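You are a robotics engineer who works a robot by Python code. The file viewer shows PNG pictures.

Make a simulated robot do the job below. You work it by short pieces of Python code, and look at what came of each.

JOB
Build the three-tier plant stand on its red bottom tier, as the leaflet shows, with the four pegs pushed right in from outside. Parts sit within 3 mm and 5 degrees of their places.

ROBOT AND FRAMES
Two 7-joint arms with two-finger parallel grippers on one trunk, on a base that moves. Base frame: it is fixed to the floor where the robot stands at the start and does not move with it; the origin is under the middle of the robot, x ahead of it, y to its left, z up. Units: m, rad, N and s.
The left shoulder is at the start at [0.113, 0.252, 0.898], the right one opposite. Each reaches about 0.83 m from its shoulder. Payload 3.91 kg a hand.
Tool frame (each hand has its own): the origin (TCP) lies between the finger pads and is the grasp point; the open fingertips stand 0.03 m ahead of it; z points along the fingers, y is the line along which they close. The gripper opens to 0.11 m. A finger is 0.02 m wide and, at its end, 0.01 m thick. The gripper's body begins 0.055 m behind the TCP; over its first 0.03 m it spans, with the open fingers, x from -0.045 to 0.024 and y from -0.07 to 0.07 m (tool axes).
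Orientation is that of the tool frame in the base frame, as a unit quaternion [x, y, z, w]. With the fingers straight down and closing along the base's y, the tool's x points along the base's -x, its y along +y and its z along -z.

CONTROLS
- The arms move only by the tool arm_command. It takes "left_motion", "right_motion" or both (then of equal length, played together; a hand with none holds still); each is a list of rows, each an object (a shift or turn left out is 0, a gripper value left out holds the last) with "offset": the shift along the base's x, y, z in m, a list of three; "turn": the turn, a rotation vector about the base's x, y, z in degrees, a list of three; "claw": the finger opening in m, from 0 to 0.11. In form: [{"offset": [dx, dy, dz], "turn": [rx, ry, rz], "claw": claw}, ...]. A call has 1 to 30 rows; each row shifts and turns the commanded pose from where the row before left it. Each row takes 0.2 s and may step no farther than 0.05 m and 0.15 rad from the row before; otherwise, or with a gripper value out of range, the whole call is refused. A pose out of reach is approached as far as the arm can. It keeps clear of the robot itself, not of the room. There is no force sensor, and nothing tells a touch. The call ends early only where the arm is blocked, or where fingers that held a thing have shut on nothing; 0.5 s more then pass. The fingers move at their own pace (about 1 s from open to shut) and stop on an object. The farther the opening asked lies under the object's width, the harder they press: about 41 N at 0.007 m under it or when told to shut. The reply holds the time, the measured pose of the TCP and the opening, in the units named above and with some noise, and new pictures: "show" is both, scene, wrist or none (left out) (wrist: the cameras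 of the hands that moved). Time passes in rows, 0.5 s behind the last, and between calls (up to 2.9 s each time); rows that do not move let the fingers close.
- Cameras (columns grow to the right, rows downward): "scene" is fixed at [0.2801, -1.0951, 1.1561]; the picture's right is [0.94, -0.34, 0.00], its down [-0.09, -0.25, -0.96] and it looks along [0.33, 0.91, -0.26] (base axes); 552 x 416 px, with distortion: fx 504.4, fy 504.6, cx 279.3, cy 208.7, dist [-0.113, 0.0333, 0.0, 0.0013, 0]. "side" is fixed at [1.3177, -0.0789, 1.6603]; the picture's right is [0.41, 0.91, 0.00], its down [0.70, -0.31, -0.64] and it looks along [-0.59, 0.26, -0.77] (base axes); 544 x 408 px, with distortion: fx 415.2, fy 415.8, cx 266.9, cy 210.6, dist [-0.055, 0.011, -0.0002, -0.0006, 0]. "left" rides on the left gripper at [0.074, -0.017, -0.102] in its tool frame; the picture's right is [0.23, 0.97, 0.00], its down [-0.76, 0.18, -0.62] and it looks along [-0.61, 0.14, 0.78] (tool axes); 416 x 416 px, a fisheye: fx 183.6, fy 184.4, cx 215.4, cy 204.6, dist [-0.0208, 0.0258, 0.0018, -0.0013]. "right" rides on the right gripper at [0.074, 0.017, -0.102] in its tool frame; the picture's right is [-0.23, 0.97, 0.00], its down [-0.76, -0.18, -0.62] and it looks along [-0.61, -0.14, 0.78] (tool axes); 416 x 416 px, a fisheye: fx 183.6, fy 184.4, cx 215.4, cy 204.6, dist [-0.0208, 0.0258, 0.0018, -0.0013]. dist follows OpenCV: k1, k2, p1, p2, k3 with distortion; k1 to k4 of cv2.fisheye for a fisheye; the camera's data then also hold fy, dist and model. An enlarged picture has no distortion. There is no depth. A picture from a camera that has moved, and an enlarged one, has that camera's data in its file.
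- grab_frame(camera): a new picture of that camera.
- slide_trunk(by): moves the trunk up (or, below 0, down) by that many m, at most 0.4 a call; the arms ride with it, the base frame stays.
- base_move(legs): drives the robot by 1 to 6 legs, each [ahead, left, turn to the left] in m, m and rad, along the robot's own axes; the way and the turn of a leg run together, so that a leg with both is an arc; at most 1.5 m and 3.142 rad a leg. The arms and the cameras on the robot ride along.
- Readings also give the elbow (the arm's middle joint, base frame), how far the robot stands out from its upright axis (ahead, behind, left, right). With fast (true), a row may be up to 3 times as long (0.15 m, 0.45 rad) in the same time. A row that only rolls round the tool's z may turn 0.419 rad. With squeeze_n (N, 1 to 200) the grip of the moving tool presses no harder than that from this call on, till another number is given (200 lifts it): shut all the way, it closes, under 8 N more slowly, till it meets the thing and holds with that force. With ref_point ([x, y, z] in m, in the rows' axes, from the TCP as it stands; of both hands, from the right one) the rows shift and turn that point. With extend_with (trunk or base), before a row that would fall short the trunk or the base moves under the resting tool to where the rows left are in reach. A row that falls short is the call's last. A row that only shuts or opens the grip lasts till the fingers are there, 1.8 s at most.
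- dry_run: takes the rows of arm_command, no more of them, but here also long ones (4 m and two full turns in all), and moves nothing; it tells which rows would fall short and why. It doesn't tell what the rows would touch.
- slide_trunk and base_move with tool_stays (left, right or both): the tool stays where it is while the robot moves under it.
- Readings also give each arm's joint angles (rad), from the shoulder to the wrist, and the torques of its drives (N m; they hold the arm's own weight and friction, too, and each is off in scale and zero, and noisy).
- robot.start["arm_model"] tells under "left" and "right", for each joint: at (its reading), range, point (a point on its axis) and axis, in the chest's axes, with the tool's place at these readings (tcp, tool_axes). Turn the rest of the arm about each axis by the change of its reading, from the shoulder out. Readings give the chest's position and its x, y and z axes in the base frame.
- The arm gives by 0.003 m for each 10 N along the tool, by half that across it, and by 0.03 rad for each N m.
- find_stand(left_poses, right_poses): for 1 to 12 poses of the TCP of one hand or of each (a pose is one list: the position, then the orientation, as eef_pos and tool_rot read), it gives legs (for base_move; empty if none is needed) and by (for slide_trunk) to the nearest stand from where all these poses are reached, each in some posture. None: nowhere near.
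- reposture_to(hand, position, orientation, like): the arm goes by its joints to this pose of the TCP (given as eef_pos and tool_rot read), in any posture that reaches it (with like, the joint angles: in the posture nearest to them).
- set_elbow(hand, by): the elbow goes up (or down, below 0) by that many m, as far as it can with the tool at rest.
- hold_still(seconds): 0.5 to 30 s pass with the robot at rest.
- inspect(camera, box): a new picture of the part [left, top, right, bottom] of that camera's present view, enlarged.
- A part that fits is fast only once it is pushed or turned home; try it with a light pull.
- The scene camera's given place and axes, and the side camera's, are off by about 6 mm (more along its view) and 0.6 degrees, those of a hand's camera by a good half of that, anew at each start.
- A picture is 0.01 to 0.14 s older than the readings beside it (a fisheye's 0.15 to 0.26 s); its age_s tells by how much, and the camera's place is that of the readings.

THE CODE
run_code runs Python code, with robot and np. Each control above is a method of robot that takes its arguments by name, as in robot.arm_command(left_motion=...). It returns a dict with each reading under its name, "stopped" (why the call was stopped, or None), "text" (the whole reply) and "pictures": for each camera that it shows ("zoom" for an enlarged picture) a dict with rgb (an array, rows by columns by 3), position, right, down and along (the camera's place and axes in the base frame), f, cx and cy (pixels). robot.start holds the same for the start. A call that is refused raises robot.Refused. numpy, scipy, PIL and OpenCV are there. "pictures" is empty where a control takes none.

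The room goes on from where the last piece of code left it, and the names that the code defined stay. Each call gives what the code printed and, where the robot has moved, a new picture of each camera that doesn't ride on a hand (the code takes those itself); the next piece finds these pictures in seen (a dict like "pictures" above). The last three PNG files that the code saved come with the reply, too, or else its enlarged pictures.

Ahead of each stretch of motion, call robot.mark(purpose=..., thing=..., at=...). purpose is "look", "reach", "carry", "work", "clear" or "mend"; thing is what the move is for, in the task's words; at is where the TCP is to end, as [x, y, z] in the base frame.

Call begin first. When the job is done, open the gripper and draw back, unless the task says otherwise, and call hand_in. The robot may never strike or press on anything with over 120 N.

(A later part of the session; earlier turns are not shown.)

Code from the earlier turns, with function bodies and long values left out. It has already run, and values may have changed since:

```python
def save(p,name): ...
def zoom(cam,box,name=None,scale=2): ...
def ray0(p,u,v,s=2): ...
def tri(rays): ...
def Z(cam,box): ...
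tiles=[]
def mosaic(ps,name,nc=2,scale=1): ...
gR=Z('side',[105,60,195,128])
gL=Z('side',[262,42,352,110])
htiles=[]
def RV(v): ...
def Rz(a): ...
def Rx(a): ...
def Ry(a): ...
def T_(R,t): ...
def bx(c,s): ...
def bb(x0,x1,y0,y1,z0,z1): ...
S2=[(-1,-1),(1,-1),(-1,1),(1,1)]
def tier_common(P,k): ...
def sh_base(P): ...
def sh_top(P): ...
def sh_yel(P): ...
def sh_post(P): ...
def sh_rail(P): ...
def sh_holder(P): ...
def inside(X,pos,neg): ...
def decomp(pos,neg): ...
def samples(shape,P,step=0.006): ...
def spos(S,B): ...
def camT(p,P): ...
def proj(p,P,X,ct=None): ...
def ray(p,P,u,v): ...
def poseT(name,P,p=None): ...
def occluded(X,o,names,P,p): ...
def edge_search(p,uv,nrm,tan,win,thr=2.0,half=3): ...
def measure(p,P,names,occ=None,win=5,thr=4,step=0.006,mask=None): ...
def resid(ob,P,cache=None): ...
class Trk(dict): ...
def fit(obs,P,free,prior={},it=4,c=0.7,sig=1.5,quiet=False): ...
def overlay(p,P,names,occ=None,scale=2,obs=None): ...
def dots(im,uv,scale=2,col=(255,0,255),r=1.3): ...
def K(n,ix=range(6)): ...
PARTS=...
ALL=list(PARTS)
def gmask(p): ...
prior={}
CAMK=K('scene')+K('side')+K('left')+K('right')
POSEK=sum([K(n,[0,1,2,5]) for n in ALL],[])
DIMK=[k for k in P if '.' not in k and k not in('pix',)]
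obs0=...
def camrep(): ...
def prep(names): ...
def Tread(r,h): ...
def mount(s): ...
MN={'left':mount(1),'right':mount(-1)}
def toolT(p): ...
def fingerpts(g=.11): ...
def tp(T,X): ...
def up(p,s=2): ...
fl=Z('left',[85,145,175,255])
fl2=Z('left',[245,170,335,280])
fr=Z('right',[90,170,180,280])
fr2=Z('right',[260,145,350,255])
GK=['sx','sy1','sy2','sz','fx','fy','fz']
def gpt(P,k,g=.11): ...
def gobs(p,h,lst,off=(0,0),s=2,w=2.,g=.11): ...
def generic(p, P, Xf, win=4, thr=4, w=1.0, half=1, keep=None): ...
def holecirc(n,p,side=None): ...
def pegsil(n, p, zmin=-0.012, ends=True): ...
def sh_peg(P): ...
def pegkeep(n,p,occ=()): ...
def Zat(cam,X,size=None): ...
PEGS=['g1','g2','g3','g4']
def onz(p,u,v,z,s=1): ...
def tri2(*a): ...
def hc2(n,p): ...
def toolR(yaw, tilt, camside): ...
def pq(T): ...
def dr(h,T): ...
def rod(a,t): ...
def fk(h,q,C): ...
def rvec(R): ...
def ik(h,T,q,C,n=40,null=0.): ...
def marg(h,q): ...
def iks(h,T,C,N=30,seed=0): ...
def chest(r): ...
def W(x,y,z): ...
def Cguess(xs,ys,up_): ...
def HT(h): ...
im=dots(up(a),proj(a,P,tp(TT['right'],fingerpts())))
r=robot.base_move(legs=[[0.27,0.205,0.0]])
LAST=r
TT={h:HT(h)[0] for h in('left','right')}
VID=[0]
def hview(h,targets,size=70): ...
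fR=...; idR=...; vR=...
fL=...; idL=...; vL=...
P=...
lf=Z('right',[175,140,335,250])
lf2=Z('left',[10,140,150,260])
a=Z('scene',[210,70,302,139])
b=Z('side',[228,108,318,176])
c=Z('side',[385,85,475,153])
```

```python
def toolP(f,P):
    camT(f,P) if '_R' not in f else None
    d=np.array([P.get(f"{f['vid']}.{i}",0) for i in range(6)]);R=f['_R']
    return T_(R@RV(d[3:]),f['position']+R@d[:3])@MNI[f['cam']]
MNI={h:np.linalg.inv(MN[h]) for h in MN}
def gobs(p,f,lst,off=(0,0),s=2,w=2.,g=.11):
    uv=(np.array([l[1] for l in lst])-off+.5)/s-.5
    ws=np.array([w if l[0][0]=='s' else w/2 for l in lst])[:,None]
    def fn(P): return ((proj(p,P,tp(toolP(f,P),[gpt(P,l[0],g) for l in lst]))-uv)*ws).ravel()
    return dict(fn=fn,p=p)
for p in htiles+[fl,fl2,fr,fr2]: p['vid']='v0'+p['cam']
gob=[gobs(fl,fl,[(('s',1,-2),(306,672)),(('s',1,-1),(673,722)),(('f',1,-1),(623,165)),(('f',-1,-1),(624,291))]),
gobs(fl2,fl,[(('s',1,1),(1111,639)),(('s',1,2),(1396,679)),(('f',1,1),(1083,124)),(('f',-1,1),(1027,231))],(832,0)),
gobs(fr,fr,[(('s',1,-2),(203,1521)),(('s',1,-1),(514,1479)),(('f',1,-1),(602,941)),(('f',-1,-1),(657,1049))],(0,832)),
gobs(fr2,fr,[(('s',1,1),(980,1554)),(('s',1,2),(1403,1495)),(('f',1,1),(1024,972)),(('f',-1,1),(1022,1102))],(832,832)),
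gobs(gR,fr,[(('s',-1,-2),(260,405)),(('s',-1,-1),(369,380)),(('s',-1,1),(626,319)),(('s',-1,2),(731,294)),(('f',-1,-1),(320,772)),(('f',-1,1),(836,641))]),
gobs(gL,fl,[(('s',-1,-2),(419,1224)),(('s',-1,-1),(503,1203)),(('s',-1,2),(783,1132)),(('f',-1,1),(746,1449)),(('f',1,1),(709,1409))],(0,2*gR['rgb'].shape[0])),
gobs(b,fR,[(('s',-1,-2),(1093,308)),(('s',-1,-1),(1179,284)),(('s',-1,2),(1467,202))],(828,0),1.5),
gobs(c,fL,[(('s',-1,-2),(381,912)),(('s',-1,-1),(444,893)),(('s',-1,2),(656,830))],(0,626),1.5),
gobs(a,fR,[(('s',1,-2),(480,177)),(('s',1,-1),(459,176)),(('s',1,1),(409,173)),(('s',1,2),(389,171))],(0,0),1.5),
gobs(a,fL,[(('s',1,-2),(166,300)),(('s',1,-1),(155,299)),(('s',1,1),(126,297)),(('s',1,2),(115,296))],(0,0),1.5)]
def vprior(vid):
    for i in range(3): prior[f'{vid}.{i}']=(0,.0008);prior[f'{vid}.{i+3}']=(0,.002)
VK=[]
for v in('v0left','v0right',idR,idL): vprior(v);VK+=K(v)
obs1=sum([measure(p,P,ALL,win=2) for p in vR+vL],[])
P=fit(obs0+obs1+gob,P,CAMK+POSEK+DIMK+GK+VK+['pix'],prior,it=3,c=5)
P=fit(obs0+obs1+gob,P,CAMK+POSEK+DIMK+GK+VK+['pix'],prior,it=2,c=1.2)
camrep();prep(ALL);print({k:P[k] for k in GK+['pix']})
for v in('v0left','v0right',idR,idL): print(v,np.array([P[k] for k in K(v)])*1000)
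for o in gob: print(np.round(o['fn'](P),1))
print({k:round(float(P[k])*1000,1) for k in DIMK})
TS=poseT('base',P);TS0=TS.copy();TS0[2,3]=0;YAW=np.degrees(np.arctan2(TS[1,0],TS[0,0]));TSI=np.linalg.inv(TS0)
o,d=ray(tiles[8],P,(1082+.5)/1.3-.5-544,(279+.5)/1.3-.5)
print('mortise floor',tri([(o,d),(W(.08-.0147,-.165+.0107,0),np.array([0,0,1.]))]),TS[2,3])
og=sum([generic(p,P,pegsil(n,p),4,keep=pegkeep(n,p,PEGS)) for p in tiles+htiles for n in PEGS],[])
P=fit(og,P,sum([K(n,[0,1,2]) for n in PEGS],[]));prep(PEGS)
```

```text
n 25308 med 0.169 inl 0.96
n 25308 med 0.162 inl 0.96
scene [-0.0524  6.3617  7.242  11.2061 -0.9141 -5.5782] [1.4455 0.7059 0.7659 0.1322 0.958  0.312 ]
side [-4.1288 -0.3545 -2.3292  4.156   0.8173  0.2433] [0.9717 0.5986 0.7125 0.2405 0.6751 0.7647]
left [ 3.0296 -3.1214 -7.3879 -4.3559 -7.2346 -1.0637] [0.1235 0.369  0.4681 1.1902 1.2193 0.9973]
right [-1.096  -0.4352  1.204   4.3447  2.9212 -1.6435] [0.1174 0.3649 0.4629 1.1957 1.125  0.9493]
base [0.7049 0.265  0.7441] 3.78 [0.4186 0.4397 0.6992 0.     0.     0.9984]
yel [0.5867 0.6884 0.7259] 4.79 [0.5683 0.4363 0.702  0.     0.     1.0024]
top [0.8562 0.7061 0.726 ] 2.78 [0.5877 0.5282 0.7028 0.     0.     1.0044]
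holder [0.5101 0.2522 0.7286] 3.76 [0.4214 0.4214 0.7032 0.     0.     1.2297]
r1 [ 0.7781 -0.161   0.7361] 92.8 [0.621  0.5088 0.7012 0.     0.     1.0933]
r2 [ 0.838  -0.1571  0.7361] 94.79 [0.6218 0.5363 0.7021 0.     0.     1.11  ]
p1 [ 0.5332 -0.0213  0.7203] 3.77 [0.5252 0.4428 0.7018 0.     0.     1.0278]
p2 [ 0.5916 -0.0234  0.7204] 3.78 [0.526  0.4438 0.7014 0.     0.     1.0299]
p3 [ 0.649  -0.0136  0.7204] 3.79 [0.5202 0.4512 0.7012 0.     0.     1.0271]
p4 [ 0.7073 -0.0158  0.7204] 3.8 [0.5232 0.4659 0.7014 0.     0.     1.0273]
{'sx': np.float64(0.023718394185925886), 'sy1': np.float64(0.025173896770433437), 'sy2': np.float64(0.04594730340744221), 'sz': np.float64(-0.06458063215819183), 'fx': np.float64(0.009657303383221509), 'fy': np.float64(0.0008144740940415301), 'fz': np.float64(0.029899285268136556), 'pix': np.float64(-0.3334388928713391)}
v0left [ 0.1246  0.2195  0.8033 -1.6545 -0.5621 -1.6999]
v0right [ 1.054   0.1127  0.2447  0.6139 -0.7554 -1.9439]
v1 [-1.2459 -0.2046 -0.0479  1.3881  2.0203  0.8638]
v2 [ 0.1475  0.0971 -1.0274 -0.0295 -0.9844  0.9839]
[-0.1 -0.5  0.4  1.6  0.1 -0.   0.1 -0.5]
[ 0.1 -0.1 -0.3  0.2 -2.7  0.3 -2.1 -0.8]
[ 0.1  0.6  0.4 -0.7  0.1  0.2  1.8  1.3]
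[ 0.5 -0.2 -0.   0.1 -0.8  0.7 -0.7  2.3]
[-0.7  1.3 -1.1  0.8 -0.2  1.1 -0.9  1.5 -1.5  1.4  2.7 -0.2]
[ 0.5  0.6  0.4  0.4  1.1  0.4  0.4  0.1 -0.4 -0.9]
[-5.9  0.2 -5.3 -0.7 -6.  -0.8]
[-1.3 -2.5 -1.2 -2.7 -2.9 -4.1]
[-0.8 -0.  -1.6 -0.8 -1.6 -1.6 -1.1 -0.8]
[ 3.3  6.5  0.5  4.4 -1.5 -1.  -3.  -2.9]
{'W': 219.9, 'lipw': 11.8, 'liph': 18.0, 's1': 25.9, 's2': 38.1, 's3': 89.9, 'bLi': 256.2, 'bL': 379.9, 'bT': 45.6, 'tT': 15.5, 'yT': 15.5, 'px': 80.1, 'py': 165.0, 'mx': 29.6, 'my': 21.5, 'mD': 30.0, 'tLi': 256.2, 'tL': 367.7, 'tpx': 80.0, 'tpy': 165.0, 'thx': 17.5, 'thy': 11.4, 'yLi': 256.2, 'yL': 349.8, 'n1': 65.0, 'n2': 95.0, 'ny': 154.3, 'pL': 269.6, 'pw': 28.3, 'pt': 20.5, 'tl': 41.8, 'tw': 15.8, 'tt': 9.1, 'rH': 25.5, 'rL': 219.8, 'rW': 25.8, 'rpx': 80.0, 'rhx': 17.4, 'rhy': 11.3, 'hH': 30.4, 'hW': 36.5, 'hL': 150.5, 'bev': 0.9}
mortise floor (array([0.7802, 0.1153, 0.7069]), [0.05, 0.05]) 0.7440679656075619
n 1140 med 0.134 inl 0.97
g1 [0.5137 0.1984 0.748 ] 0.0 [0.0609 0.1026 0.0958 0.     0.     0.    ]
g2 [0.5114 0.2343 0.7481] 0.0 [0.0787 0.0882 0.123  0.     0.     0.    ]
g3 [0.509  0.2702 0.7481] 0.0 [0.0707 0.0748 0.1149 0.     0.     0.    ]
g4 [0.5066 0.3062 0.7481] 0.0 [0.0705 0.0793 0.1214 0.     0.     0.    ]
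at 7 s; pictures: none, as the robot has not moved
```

```python
lib4=r'''
from scipy.interpolate import BSpline
inv=np.linalg.inv
def sm(s,a=0,b=1):
    x=np.clip((s-a)/(b-a),0,1);return x*x*(3-2*x)
def lin(s,a=0,b=1): return np.clip((s-a)/(b-a),0,1)
def spl(pts,k=2):
    pts=np.array(pts,float);k=min(k,len(pts)-1);n=len(pts)
    return BSpline(np.r_[[0]*k,np.linspace(0,1,n-k+1),[1]*k],pts,k)
def path(TA,TB,via=(),rot=(0,1),rv=None,ref=(0,0,0),v=.042,w=.135,ein=2.,eout=3.,Rf=None,n=None):
    ref=np.array(ref,float);f=spl([tp(TA,ref),*via,tp(TB,ref)]);r0=rvec(TB[:3,:3]@TA[:3,:3].T)
    if rv is not None and r0@np.array(rv)<0 and np.linalg.norm(r0)>1: r0=r0*(1-2*np.pi/np.linalg.norm(r0))
    def F(s):
        R=Rf(s) if Rf else RV(r0*sm(s,*rot))@TA[:3,:3];return T_(R,f(s)-R@ref)
    ss=np.linspace(0,1,301);Ts=[F(s) for s in ss]
    L=np.r_[0,np.cumsum([((np.linalg.norm(b[:3,3]-a[:3,3])/v)**4+(np.linalg.norm(rvec(b[:3,:3]@a[:3,:3].T))/w)**4)**.25+1e-9 for a,b in zip(Ts,Ts[1:])])]
    N=n or 1
    while True:
        i=np.arange(N);sp=np.minimum(1,np.minimum((i+1)/(ein+1e-6),(N-i)/(eout+1e-6)))
        if sp.sum()>=L[-1] or n: break
        N+=1
    return [TA]+[F(s) for s in np.interp(np.cumsum(sp)/sp.sum()*L[-1],L,ss)]
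def rows(Ts,claw=None):
    out=[dict(offset=[float(x) for x in b[:3,3]-a[:3,3]],turn=[float(x) for x in np.degrees(rvec(b[:3,:3]@a[:3,:3].T))]) for a,b in zip(Ts,Ts[1:])]
    for i,c in (claw or {}).items(): out[i]['claw']=c
    return out
def go(h,rw,quiet=False,**kw):
    global LAST
    n=int(np.ceil(len(rw)/30));m=int(np.ceil(len(rw)/n))
    for i in range(0,len(rw),m):
        r=robot.arm_command(**{h+'_motion':rw[i:i+m]},**kw);LAST=r
        extra=[l for l in r['text'].split('\n') if not l.startswith(('left_','right_','time_s','trunk tr','robot x','stands out','chest'))]
        if not quiet or extra or r['stopped']: print('t',r['time_s'],r['stopped'],extra,'q',r[h+'_joint angles'],'gap',r[h+'_finger_gap'],'pos',S(r[h+'_eef_pos']),'elb',S(r[h+'_elbow']),'chest z',r['chest position'][2],'tau',r[h+'_joint torques'])
        if r['stopped']: raise RuntimeError(r['stopped'])
    return r
def dry(h,rw):
    if len(rw)>30:
        k=int(np.ceil(len(rw)/30));o=[]
        for i in range(0,len(rw),k):
            R=np.eye(3);d=np.zeros(3)
            for x in rw[i:i+k]: R=RV(np.radians(x.get('turn',[0,0,0])))@R;d+=x.get('offset',[0,0,0])
            o.append(dict(offset=d.tolist(),turn=np.degrees(rvec(R)).tolist()))
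        rw=o
    return robot.dry_run(**{h+'_motion':rw})['text']
def S(X): return tp(TSI,X)
def boxpts(b,st=.012):
    g=np.stack(np.meshgrid(*[np.linspace(b[i],b[3+i],max(2,int((b[3+i]-b[i])/st)+1)) for i in range(3)]),-1).reshape(-1,3)
    return g[np.any((abs(g-b[:3])<1e-9)|(abs(g-b[3:])<1e-9),1)]
def handpts(h,g):
    s=1 if h=='right' else -1
    fi=np.vstack([boxpts(bb(-.01,.01,a*g/2,a*(g/2+.01),0.003,.03),.005) for a in(-1,1)]+[boxpts(bb(-.011,.011,a*g/2,a*(g/2+.015),-.055,0.003)) for a in(-1,1)])
    bo=np.vstack([boxpts(bb(-.024,.024,-.057,.057,-.105,-.055)),boxpts(bb(-.045,0,-.018,.018,-.1,-.055)),boxpts(bb(-.034,.034,-.034,.034,-.16,-.1)),boxpts(bb(.066,.105,s*0,s*.04,-.14,-.097))])
    return fi,bo
def env():
    E={n:(poseT(n,P),decomp(*PARTS[n][0](P))) for n in PARTS if len(PARTS[n])==2}
    E['table']=(TS0,np.array([bb(-.243,.39,-1.9,.65,.63,.6985)]))
    E['wall']=(TS0,np.array([bb(-2,2,.665,1,0,3)]))
    E['leaf']=(TS0@T_(Ry(np.arctan2(.15,.265)),[.142,0,.7]),np.array([bb(0,.01,-.215,.21,0,.307)]))
    E['leaf2']=(TS0@T_(Ry(np.arctan2(.15,.265)),[.18,-.9,.7]),np.array([bb(0,.01,-.215,.21,0,.307)]))
    return E
def dbox(X,T,B):
    A=(X-T[:3,3])@T[:3,:3];D=np.maximum(B[None,:,:3]-A[:,None],A[:,None]-B[None,:,3:])
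    return (np.linalg.norm(np.maximum(D,0),axis=2)+np.minimum(D.max(2),0)).min(1)
def check(h,Ts,g,q=None,held=None,skip=(),lim=.025,null=.1):
    C=chest(LAST);q=np.array(LAST[h+'_joint angles'] if q is None else q);E=env();fi,bo=handpts(h,g);best={};mm=9;me=0
    if held: hp=tp(held[1],np.vstack([boxpts(b) for b in (decomp(*PARTS[held[0]][0](P)) if held[0] not in PEGS else [bb(-.004,.004,-.004,.004,-.04,0)])]))
    for i,T in enumerate(Ts):
        q,e=ik(h,T,q,C,null=null);me=max(me,e);m=marg(h,q)
        if m.min()<mm: mm=m.min();mj=(i,int(m.argmin())+1)
        ps=fk(h,q,C)[1];u=np.linspace(0,1,10)[:,None]
        sets={'fing':(tp(T,fi),0),'body':(tp(T,bo),0),'upper':(ps[1]+u*(ps[3]-ps[1]),.08),'fore':(ps[3]+u*(ps[5]-ps[3]),np.linspace(.085,.055,10))}
        if held: sets['held']=(tp(T,hp),0)
        for k,(X,rad) in sets.items():
            for n,(TE,B) in E.items():
                if n in skip or (held and n==held[0]): continue
                d=dbox(X,TE,np.r_[B[:,:3].min(0),B[:,3:].max(0)][None])-rad;mk=d<lim
                if not mk.any(): continue
                d=(dbox(X[mk],TE,B)-(rad if np.isscalar(rad) else rad[mk])).min()
                if d<lim and d<best.get((k,n),(9,))[0]/1000: best[(k,n)]=(round(float(d)*1000,1),i) 
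                elif d<lim and (k,n) not in best: best[(k,n)]=(round(float(d)*1000,1),i)
    print(len(Ts)-1,'rows; margin',round(float(mm),2),mj,'err',round(me,4),'q',np.round(q,2),'elbow',np.round(S(ps[3]),2),best)
    return q
def shift(T,d): T=T.copy();T[:3,3]+=TS0[:3,:3]@np.array(d,float);return T
def rep(T,Tw):
    return 'dp mm',np.round(TSI[:3,:3]@(T[:3,3]-Tw[:3,3])*1000,2),'dr deg',np.round(np.degrees(TSI[:3,:3]@rvec(T[:3,:3]@Tw[:3,:3].T)),2)
def setpart(n,T):
    PARTS[n]=(PARTS[n][0],T.copy())
    for k in K(n): P[k]=0.
'''
exec(lib4)
P['mD']=.036
def postgrasp(n):
    Tp=poseT(n,P);R=toolR(np.degrees(np.arctan2(Tp[1,0],Tp[0,0])),35,1)
    return T_(R,tp(Tp,[0,0,.15])-.016*R[:,2])
def postgoal(a,b): return T_(TS0[:3,:3]@Rz(np.pi),W(a*.08,b*.165,TS[2,3]-P['mD']))
CUR={'right':toolP(fR,P),'left':toolP(fL,P)}
def toPost(n,TA,via=None):
    G=postgrasp(n);pre=shift(G,[0,-.012,.035])
    return path(TA,pre,via=via or [pre[:3,3]+[0,0,.2]],rot=(0,.85))
def carryPost(TA,Hd,a,b,h=.008):
    goal=shift(postgoal(a,b),[0,0,P['mD']+h])@inv(Hd);s0=S(TA[:3,3]);s1=S(goal[:3,3])
    return path(TA,goal,via=[W(s0[0],s0[1],s0[2]+.14),W((s0[0]*.6+s1[0]*.4),(s0[1]+s1[1])/2,s1[2]+.06),W(s1[0],s1[1],s1[2]+.06)],rot=(.04,.85),rv=TA[:3,2],w=.146)
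q=None;TA=CUR['right'];allr=[]
for n,(a_,b_) in zip(['p4','p3','p2','p1'],[(1,1),(-1,1),(1,-1),(-1,-1)]):
    Ts=toPost(n,TA);q=check('right',Ts,.046,q);G=postgrasp(n);Hd=inv(G)@poseT(n,P)
    T2=carryPost(G,Hd,a_,b_);q=check('right',T2,.028,q,held=(n,Hd));TA=T2[-1]
    if n=='p4': print(dry('right',rows(Ts+T2)));print(TSI@TA)
```

```text
18 rows; margin 0.4 (0, 6) err 0.0 q [ 1.76  1.27 -1.77  1.56 -0.96  1.03 -1.67] elbow [-0.28 -0.6   1.07] {('fing', 'r1'): (15.0, 18), ('fing', 'p3'): (13.2, 18), ('fing', 'p4'): (11.6, 18)}
28 rows; margin 0.36 (28, 2) err 0.0 q [ 2.11 -0.04 -1.94  1.29 -0.64  0.41  2.2 ] elbow [-0.05 -0.27  1.12] {('fing', 'r1'): (18.7, 0), ('fing', 'p3'): (14.9, 0), ('fing', 'table'): (4.7, 0), ('held', 'table'): (11.6, 0), ('held', 'base'): (8.0, 28)}
every row is in reach
[[ 0.     -1.      0.      0.08  ]
 [-0.5736  0.      0.8192  0.1519]
 [-0.8192 -0.     -0.5736  0.9112]
 [ 0.      0.      0.      1.    ]]
30 rows; margin 0.0 (13, 3) err 0.7804 q [ 2.97  1.09 -2.57  2.12 -1.2   0.78  3.  ] elbow [-0.28 -0.58  1.23] {('fing', 'p2'): (13.3, 30), ('fing', 'p3'): (11.6, 30), ('fing', 'p4'): (13.2, 30)}
28 rows; margin 0.0 (0, 3) err 0.5432 q [ 2.49 -0.17 -2.23  1.9  -0.66 -0.22  2.61] elbow [-0.07 -0.23  1.23] {('fing', 'p2'): (14.9, 0), ('fing', 'p4'): (14.9, 0), ('fing', 'table'): (4.7, 0), ('held', 'table'): (11.6, 0), ('held', 'base'): (8.0, 28)}
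30 rows; margin 0.19 (9, 4) err 0.0 q [ 1.72  1.57 -1.84  1.91 -1.06  0.91 -1.68] elbow [-0.38 -0.62  1.1 ] {('fing', 'p1'): (13.3, 30), ('fing', 'p2'): (11.6, 30), ('fing', 'p3'): (13.2, 30)}
27 rows; margin 0.44 (6, 4) err 0.0 q [ 1.93  0.83 -1.67  1.67 -0.78  0.83  1.91] elbow [-0.15 -0.53  1.08] {('fing', 'p1'): (14.9, 0), ('fing', 'p3'): (14.9, 0), ('fing', 'table'): (4.7, 0), ('held', 'table'): (11.6, 0), ('held', 'base'): (8.0, 27)}
28 rows; margin 0.32 (24, 4) err 0.0 q [ 1.54  1.7  -1.76  2.05 -1.09  0.84 -1.72] elbow [-0.42 -0.62  1.12] {('fing', 'p1'): (11.6, 28), ('fing', 'p2'): (13.2, 28)}
27 rows; margin 0.16 (24, 4) err 0.0 q [ 1.63  1.16 -1.43  2.29 -1.21  0.71  2.3 ] elbow [-0.25 -0.59  1.05] {('fing', 'p2'): (14.9, 0), ('fing', 'table'): (4.6, 0), ('held', 'table'): (11.6, 0), ('held', 'base'): (8.0, 27)}
at 7 s; pictures: scene, side
```

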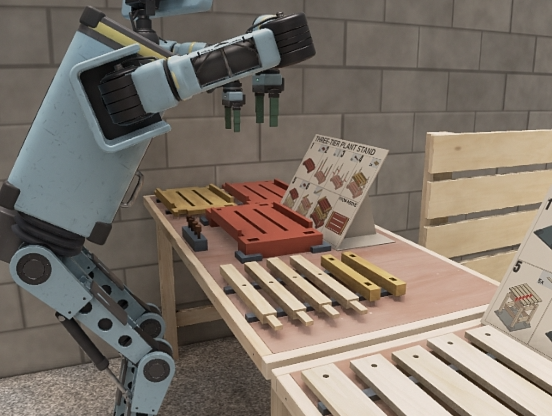

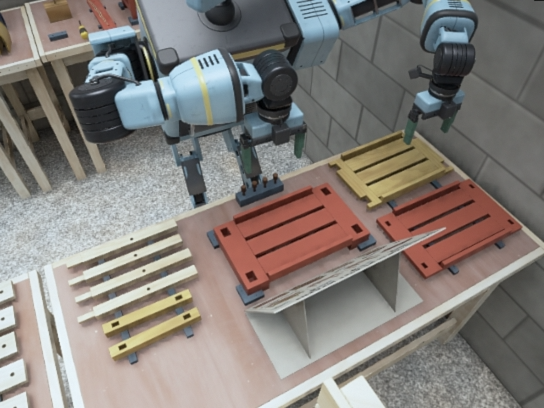

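```python
def static(): return [n for n in PARTS if len(PARTS[n])==2 and n not in PEGS]
def bodymask(p):
    # pixels covered by the gripper body in a hand camera's picture
    H,W_=p['rgb'].shape[:2];u,v=np.meshgrid(np.arange(W_),np.arange(H))
    d=np.stack([(u-p['cx'])/p['f'],(v-p['cy'])/p['f'],1+0*u],-1)@MN[p['cam']][:3,:3].T
    return np.arctan2(-d[...,0],d[...,2])>np.radians(44)
def locate(h,targets,names=None,wins=(16,10,6,3),size=70,name='a.png',occ=None,show=None):
    vs,f,vid=hview(h,targets,size);vprior(vid);global P
    for k in K(vid): prior[k]=(0,prior[k][1]*1.5)
    names=names or static()
    for p in vs: p['mask']=p['mask']|bodymask(p)
    for win in wins:
        for p in vs: p['T']={h:toolP(f,P)}
        ob=sum([measure(p,P,names,occ or [n for n in PARTS if len(PARTS[n])==2 or PARTS[n][2]==h],win=win) for p in vs],[]);P=fit(ob,P,K(vid),prior,it=2,quiet=win!=wins[-1])
    print(vid,np.round(np.array([P[k] for k in K(vid)])*1000,2),'sd',np.round(np.array([fit.sd[k] for k in K(vid)])*1000,2))
    CUR[h]=toolP(f,P)
    for p in vs: p['T']={h:CUR[h]}
    if name: mosaic([overlay(p,P,show or names,occ,scale=1.3) for p in vs[:5]]+[up(f,1.3)],name,nc=3)
    return vs,f
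Ts=toPost('p4',CUR['right']);G=postgrasp('p4')
robot.mark(purpose='reach',thing='post',at=G[:3,3].tolist())
go('right',rows(Ts,{2:.046}))
vs,f=locate('right',[W(-.016,-.55,.72),W(-.1,-.56,.72),W(.07,-.52,.73),W(-.016,-.33,.72),W(-.12,-.33,.72),W(.07,-.35,.73)])
print(rep(CUR['right'],Ts[-1]))
```

```text
t 10.5 None ["right joints allow a turn about the tool's z of: [4.887, -1.396]"] q [1.792, 1.258, -1.812, 1.555, -0.948, 1.025, -1.682] gap 0.0464 pos [-0.0163 -0.4527  0.7692] elb [-0.2813 -0.5983  1.0751] chest z 1.1264 tau [9.83, 4.54, 6.98, 1.23, 0.6, -0.06, 0.03]
n 317 med 0.166 inl 0.94
v3 [-0.83 -0.03 -2.08  0.73  0.58  0.08] sd [0.19 0.26 0.17 1.39 0.58 0.7 ]
('dp mm', array([ 0.01, -0.95,  1.82]), 'dr deg', array([ 0.26,  0.14, -0.04]))
at 11 s; pictures: scene, side, a.png
```

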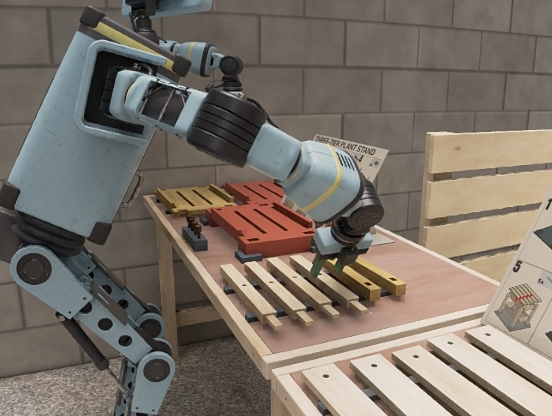

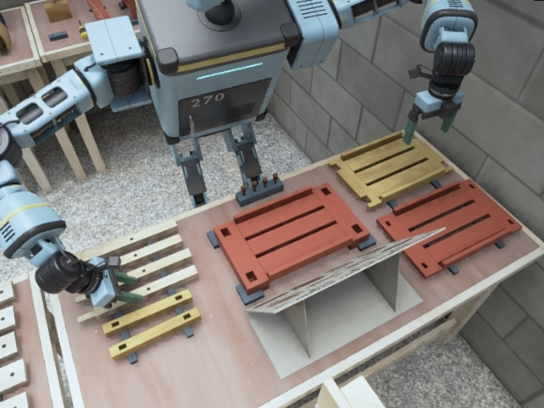

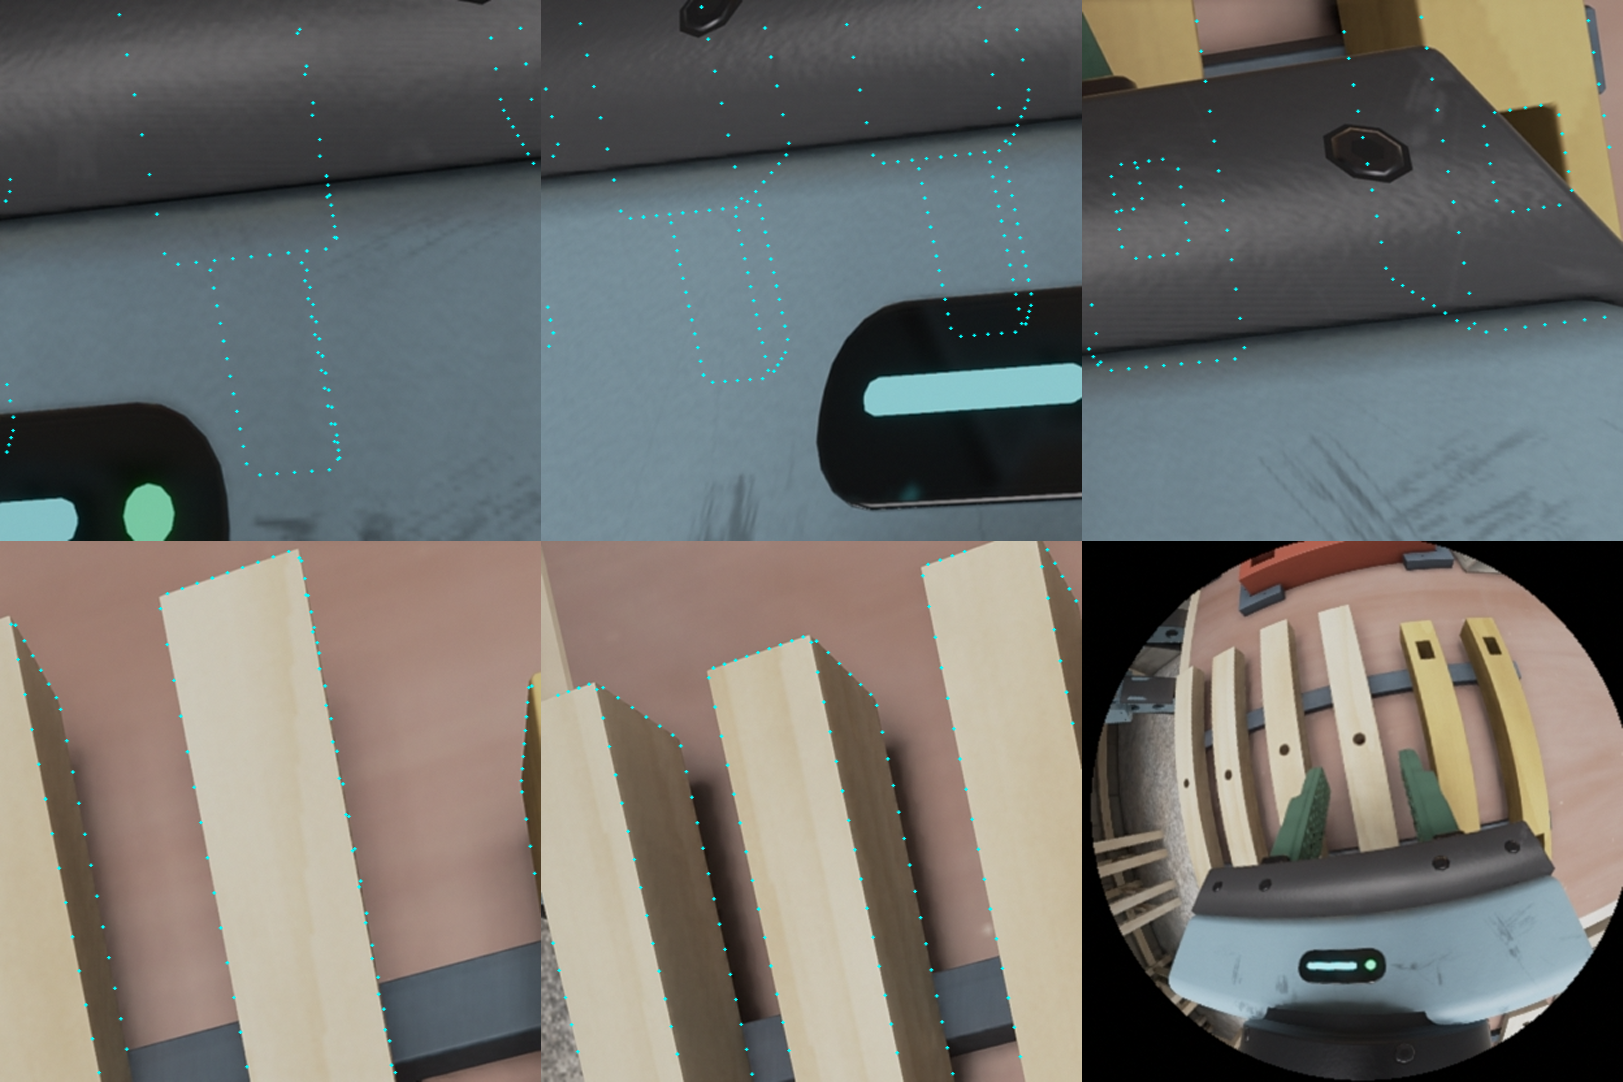

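```python
Ts=path(CUR['right'],G,v=.02,ein=1.5,eout=2)
go('right',rows(Ts)+[dict(claw=0.0)])
vs,f=locate('right',[W(-.016,-.3,.72),W(-.016,-.39,.72),W(-.1,-.3,.72),W(-.1,-.38,.72),W(.07,-.35,.73),W(0,-.2,.72)])
print(rep(CUR['right'],G))
```

```text
t 12.2 None ["right joints allow a turn about the tool's z of: [4.887, -1.222]"] q [1.717, 1.203, -1.817, 1.527, -0.955, 0.939, -1.698] gap 0.0274 pos [-0.0155 -0.4373  0.7326] elb [-0.2681 -0.5953  1.0602] chest z 1.1264 tau [9.43, 5.65, 5.97, 0.75, 0.56, -0.03, 0.0]
n 346 med 0.222 inl 0.95
v4 [ 0.8  -0.9   1.85  0.88  1.36  0.2 ] sd [0.1  0.14 0.08 0.74 0.42 0.48]
('dp mm', array([-0.04,  1.27, -1.6 ]), 'dr deg', array([-0.42, -0.12, -0.1 ]))
at 12 s; pictures: scene, side, a.png
```

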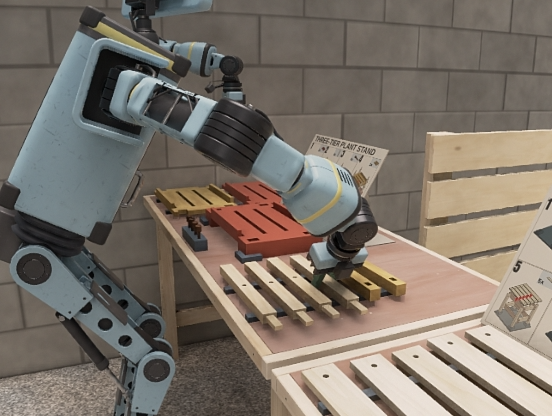

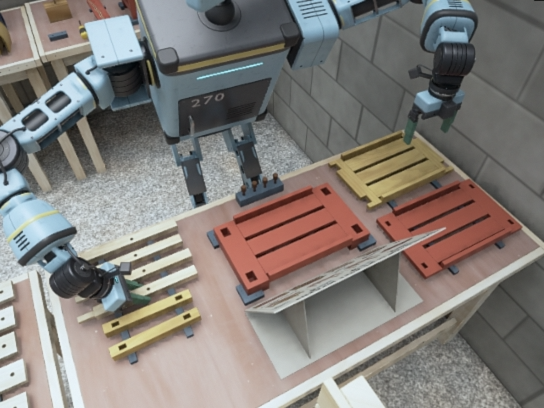

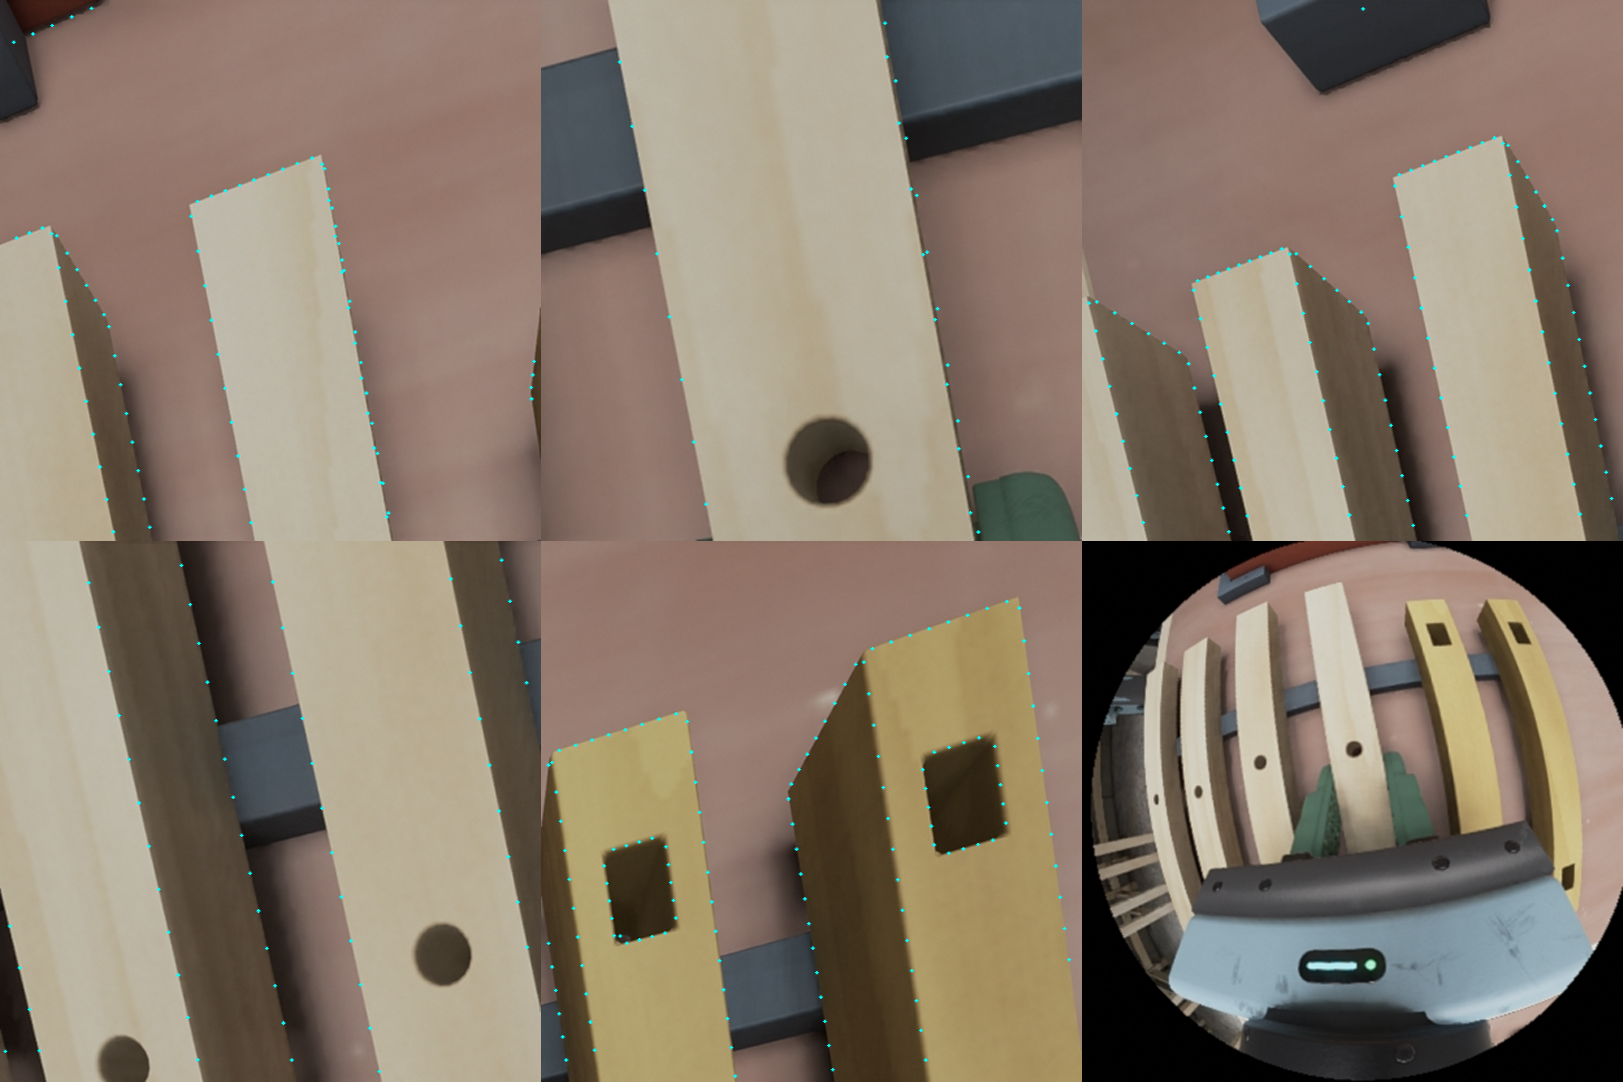

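```python
vs,f=locate('right',[W(-.016,-.3,.72),W(-.016,-.39,.72),W(-.1,-.3,.72),W(-.1,-.38,.72),W(.07,-.35,.73),W(0,-.2,.72)],name=None)
print(rep(CUR['right'],G),f['age_s'],[p['age_s'] for p in vs],f['position'],[p['position'] for p in vs])
print(rep(Tread(LAST,'right'),G)); print(rep(fk('right',LAST['right_joint angles'],chest(LAST))[0],G))
```

```text
n 347 med 0.222 inl 0.95
v5 [ 0.8  -0.9   1.86  0.88  1.35  0.2 ] sd [0.1  0.14 0.08 0.74 0.42 0.48]
('dp mm', array([-0.04,  1.27, -1.6 ]), 'dr deg', array([-0.42, -0.12, -0.11])) 0.211 [0.211, 0.211, 0.211, 0.211, 0.211] [ 0.7336 -0.1699  0.8599] [array([ 0.7336, -0.1699,  0.8599]), array([ 0.7336, -0.1699,  0.8599]), array([ 0.7336, -0.1699,  0.8599]), array([ 0.7336, -0.1699,  0.8599]), array([ 0.7336, -0.1699,  0.8599])]
('dp mm', array([ 0.5 ,  2.28, -0.88]), 'dr deg', array([-0.52, -0.1 ,  0.07]))
('dp mm', array([ 1.01,  1.96, -0.51]), 'dr deg', array([-0.46, -0.01, -0.08]))
at 12 s; pictures: 165_zoom.png, 166_zoom.png, 167_zoom.png
```

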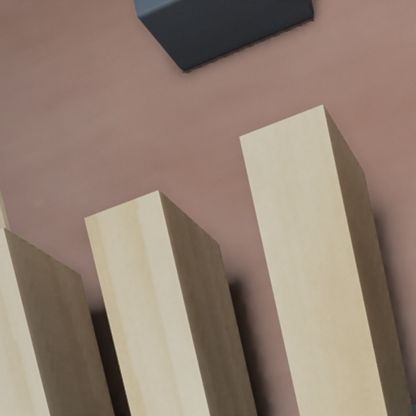

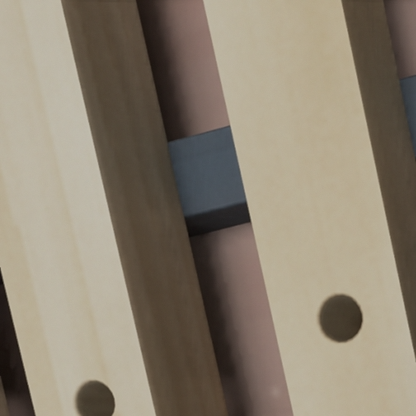

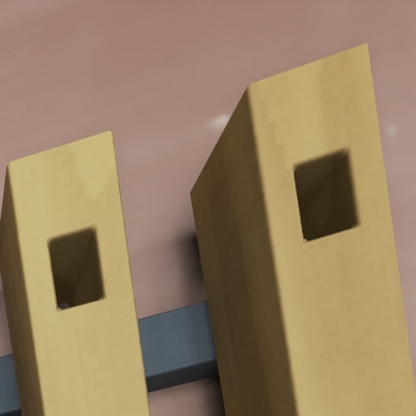

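```python
def attach(n,h):
    Hd=inv(CUR[h])@poseT(n,P);setpart(n,Hd);PARTS[n]=(PARTS[n][0],Hd,h);return Hd
def heldT(n): return poseT(n,P,{'T':{'left':np.eye(4),'right':np.eye(4)}})
def worldT(n): return poseT(n,P,{'T':CUR})
Hd=attach('p4','right')
Ts=carryPost(CUR['right'],Hd,1,1);check('right',Ts,.028,held=('p4',Hd))
robot.mark(purpose='carry',thing='post',at=Ts[-1][:3,3].tolist())
go('right',rows(Ts)+[dict(offset=[0,0,0])])
AIM=Ts[-1]
vs,f=locate('right',[W(.08,.165,.75),W(-.08,.165,.744),W(0,.13,.744),W(.08,.155,.83),W(.08,.155,.88),W(.1,.27,.72),W(-.05,.3,.72)],show=list(set(static())|{'p4'}))
print(rep(CUR['right'],AIM))
```

```text
28 rows; margin 0.36 (28, 2) err 0.0 q [ 2.1  -0.04 -1.94  1.28 -0.62  0.41  2.17] elbow [-0.05 -0.27  1.12] {('fing', 'r1'): (18.8, 0), ('fing', 'p3'): (14.8, 0), ('fing', 'table'): (3.0, 0), ('held', 'table'): (11.6, 0), ('held', 'base'): (8.0, 28)}
t 18.2 None ["right joints allow a turn about the tool's z of: [1.571, -5.411]"] q [2.183, -0.089, -2.061, 1.267, -0.279, 0.37, 1.937] gap 0.0274 pos [0.0808 0.1557 0.911 ] elb [-0.0508 -0.2522  1.1405] chest z 1.1257 tau [15.87, 2.06, 6.85, -2.69, 0.5, -0.27, 0.01]
n 830 med 0.195 inl 0.9
v6 [3.15 2.69 1.39 1.21 1.51 0.81] sd [0.16 0.23 0.09 0.6  0.32 0.44]
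('dp mm', array([-0.69,  2.2 ,  3.63]), 'dr deg', array([ 0.06, -0.2 ,  0.01]))
at 18 s; pictures: scene, side, a.png
```

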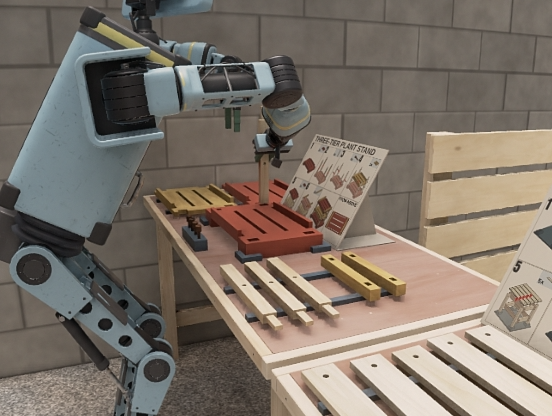

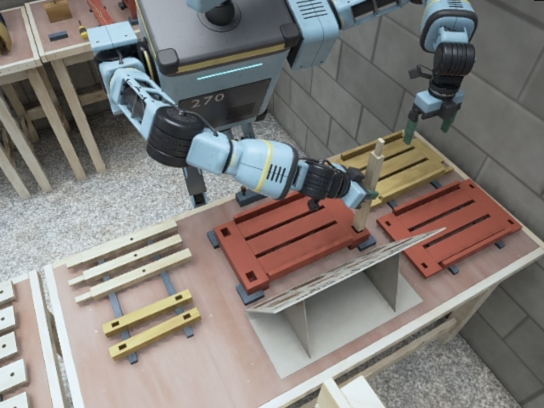

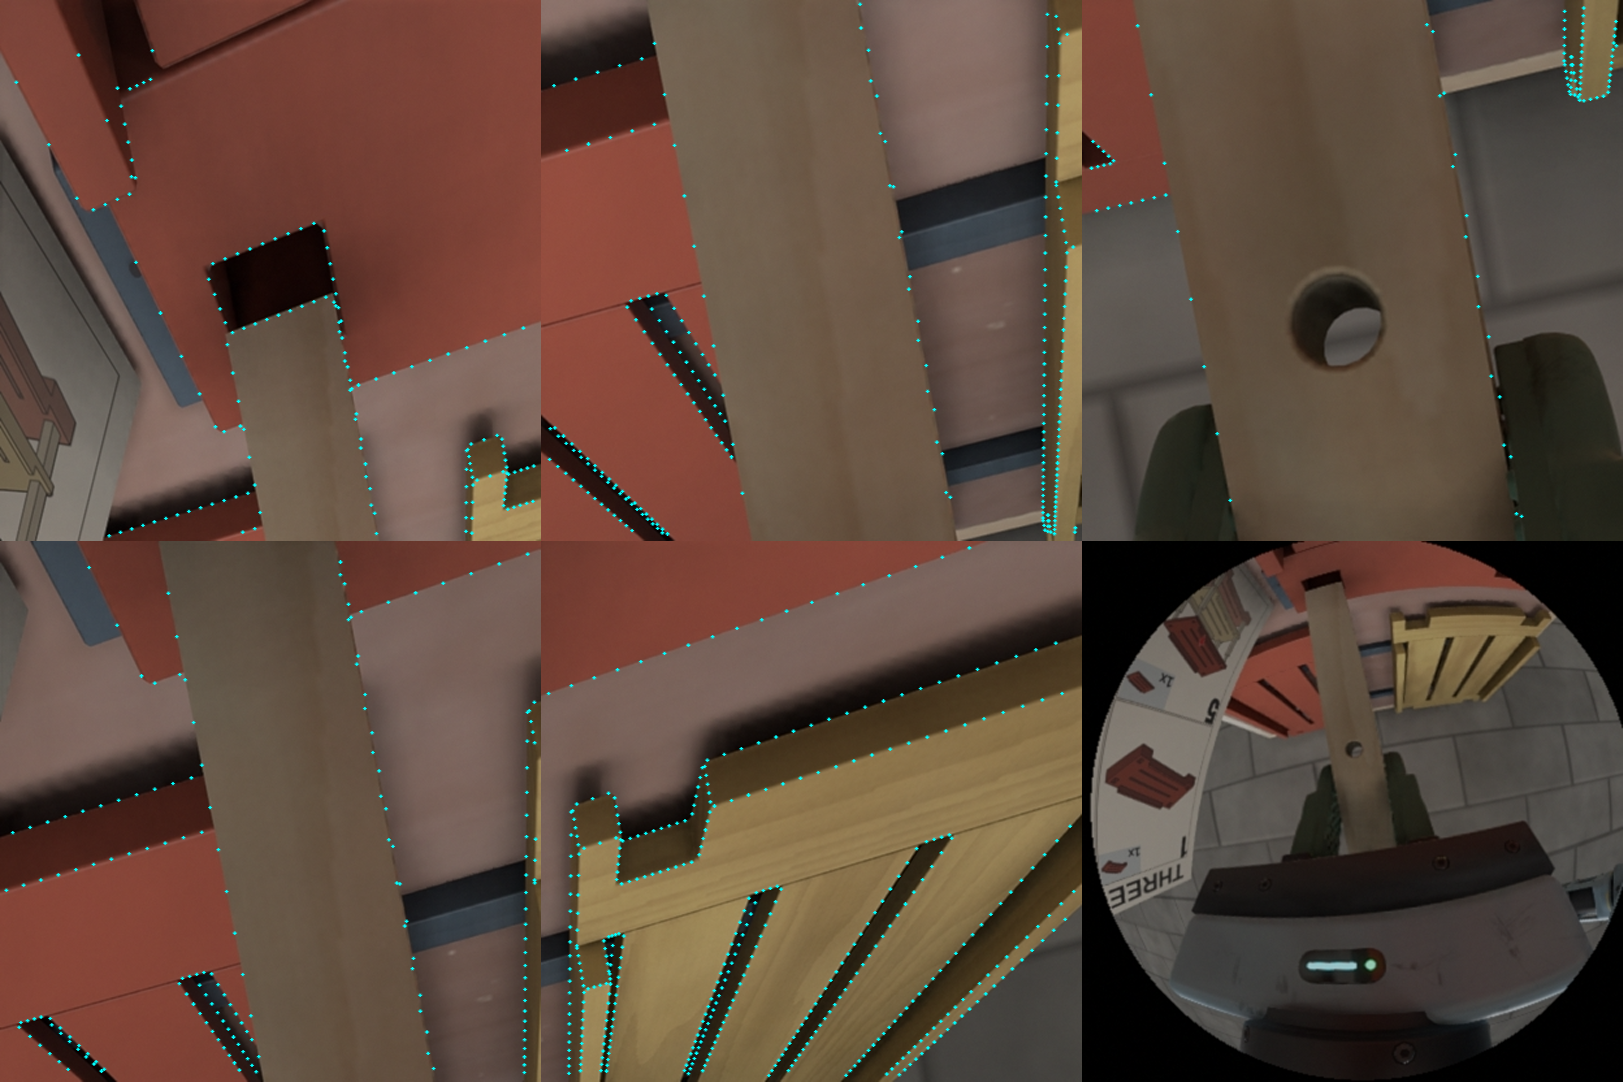

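```python
def fixviews(targets,cams=('scene','side')):
    out=[]
    for c in cams:
        for X in targets:
            p=Zat(c,np.array(X,float));p['mask']=gmask(p);p['T']=dict(CUR);out.append(p)
    return out
def fitfree(n,T,views,wins=(8,5,3,2),ix=range(6),name='b.png',sd=(.004,.02),extra=None,step=.004):
    global P
    PARTS['_']=(PARTS[n][0],T.copy())
    for k in K('_'): P[k]=0.
    pr={k:(0,sd[0] if i<3 else sd[1]) for i,k in enumerate(K('_'))}
    occ=[m for m in PARTS if m!=n and len(PARTS[m])==2]
    try:
        for win in wins:
            ob=sum([measure(p,P,['_'],occ,win=win,step=step) for p in views],[])
            if extra: ob+=extra(win)
            P=fit(ob,P,K('_',ix),pr,it=2,quiet=win!=wins[-1])
        print([(o['p']['cam'][:2],len(resid(o,P)),round(float(np.median(abs(resid(o,P)))),2)) for o in ob if len(resid(o,P))],'sd',np.round([fit.sd[k]*1000 for k in K('_',ix)],2))
        if name: mosaic([overlay(p,P,occ,scale=1.1) for p in views],name,nc=3)
        return poseT('_',P)
    finally: del PARTS['_']
Tw=worldT('p4');goal=shift(postgoal(1,1),[0,0,P['mD']])
print('hand cam',rep(Tw,goal))
fv=fixviews([tp(Tw,[0,0,z]) for z in(.03,.15,.27)])
Tf=fitfree('p4',Tw,fv);print('fixed',rep(Tf,goal))
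Ta=fitfree('p4',Tw,fv+vs,name=None);print('all',rep(Ta,goal))
```

```text
hand cam ('dp mm', array([-0.14,  2.38, 11.64]), 'dr deg', array([ 0.06, -0.2 ,  0.01]))
n 349 med 0.158 inl 0.86
[('sc', 61, 0.14), ('sc', 62, 0.2), ('sc', 51, 0.41), ('si', 38, 0.1), ('si', 64, 0.11), ('si', 73, 0.15)] sd [0.11 0.15 0.25 0.84 0.63 5.88]
fixed ('dp mm', array([ 0.59,  1.87, 12.01]), 'dr deg', array([-0.04, -0.2 , -0.08]))
n 460 med 0.452 inl 0.65
[('sc', 62, 1.32), ('sc', 60, 1.19), ('sc', 56, 0.54), ('si', 37, 0.2), ('si', 62, 0.16), ('si', 67, 0.16), ('ri', 32, 0.23), ('ri', 27, 0.41), ('ri', 22, 1.61), ('ri', 35, 0.27)] sd [0.05 0.13 0.18 0.71 0.47 3.72]
all ('dp mm', array([-0.19,  2.57, 11.14]), 'dr deg', array([ 0.09, -0.05, -0.08]))
at 18 s; pictures: b.png
```

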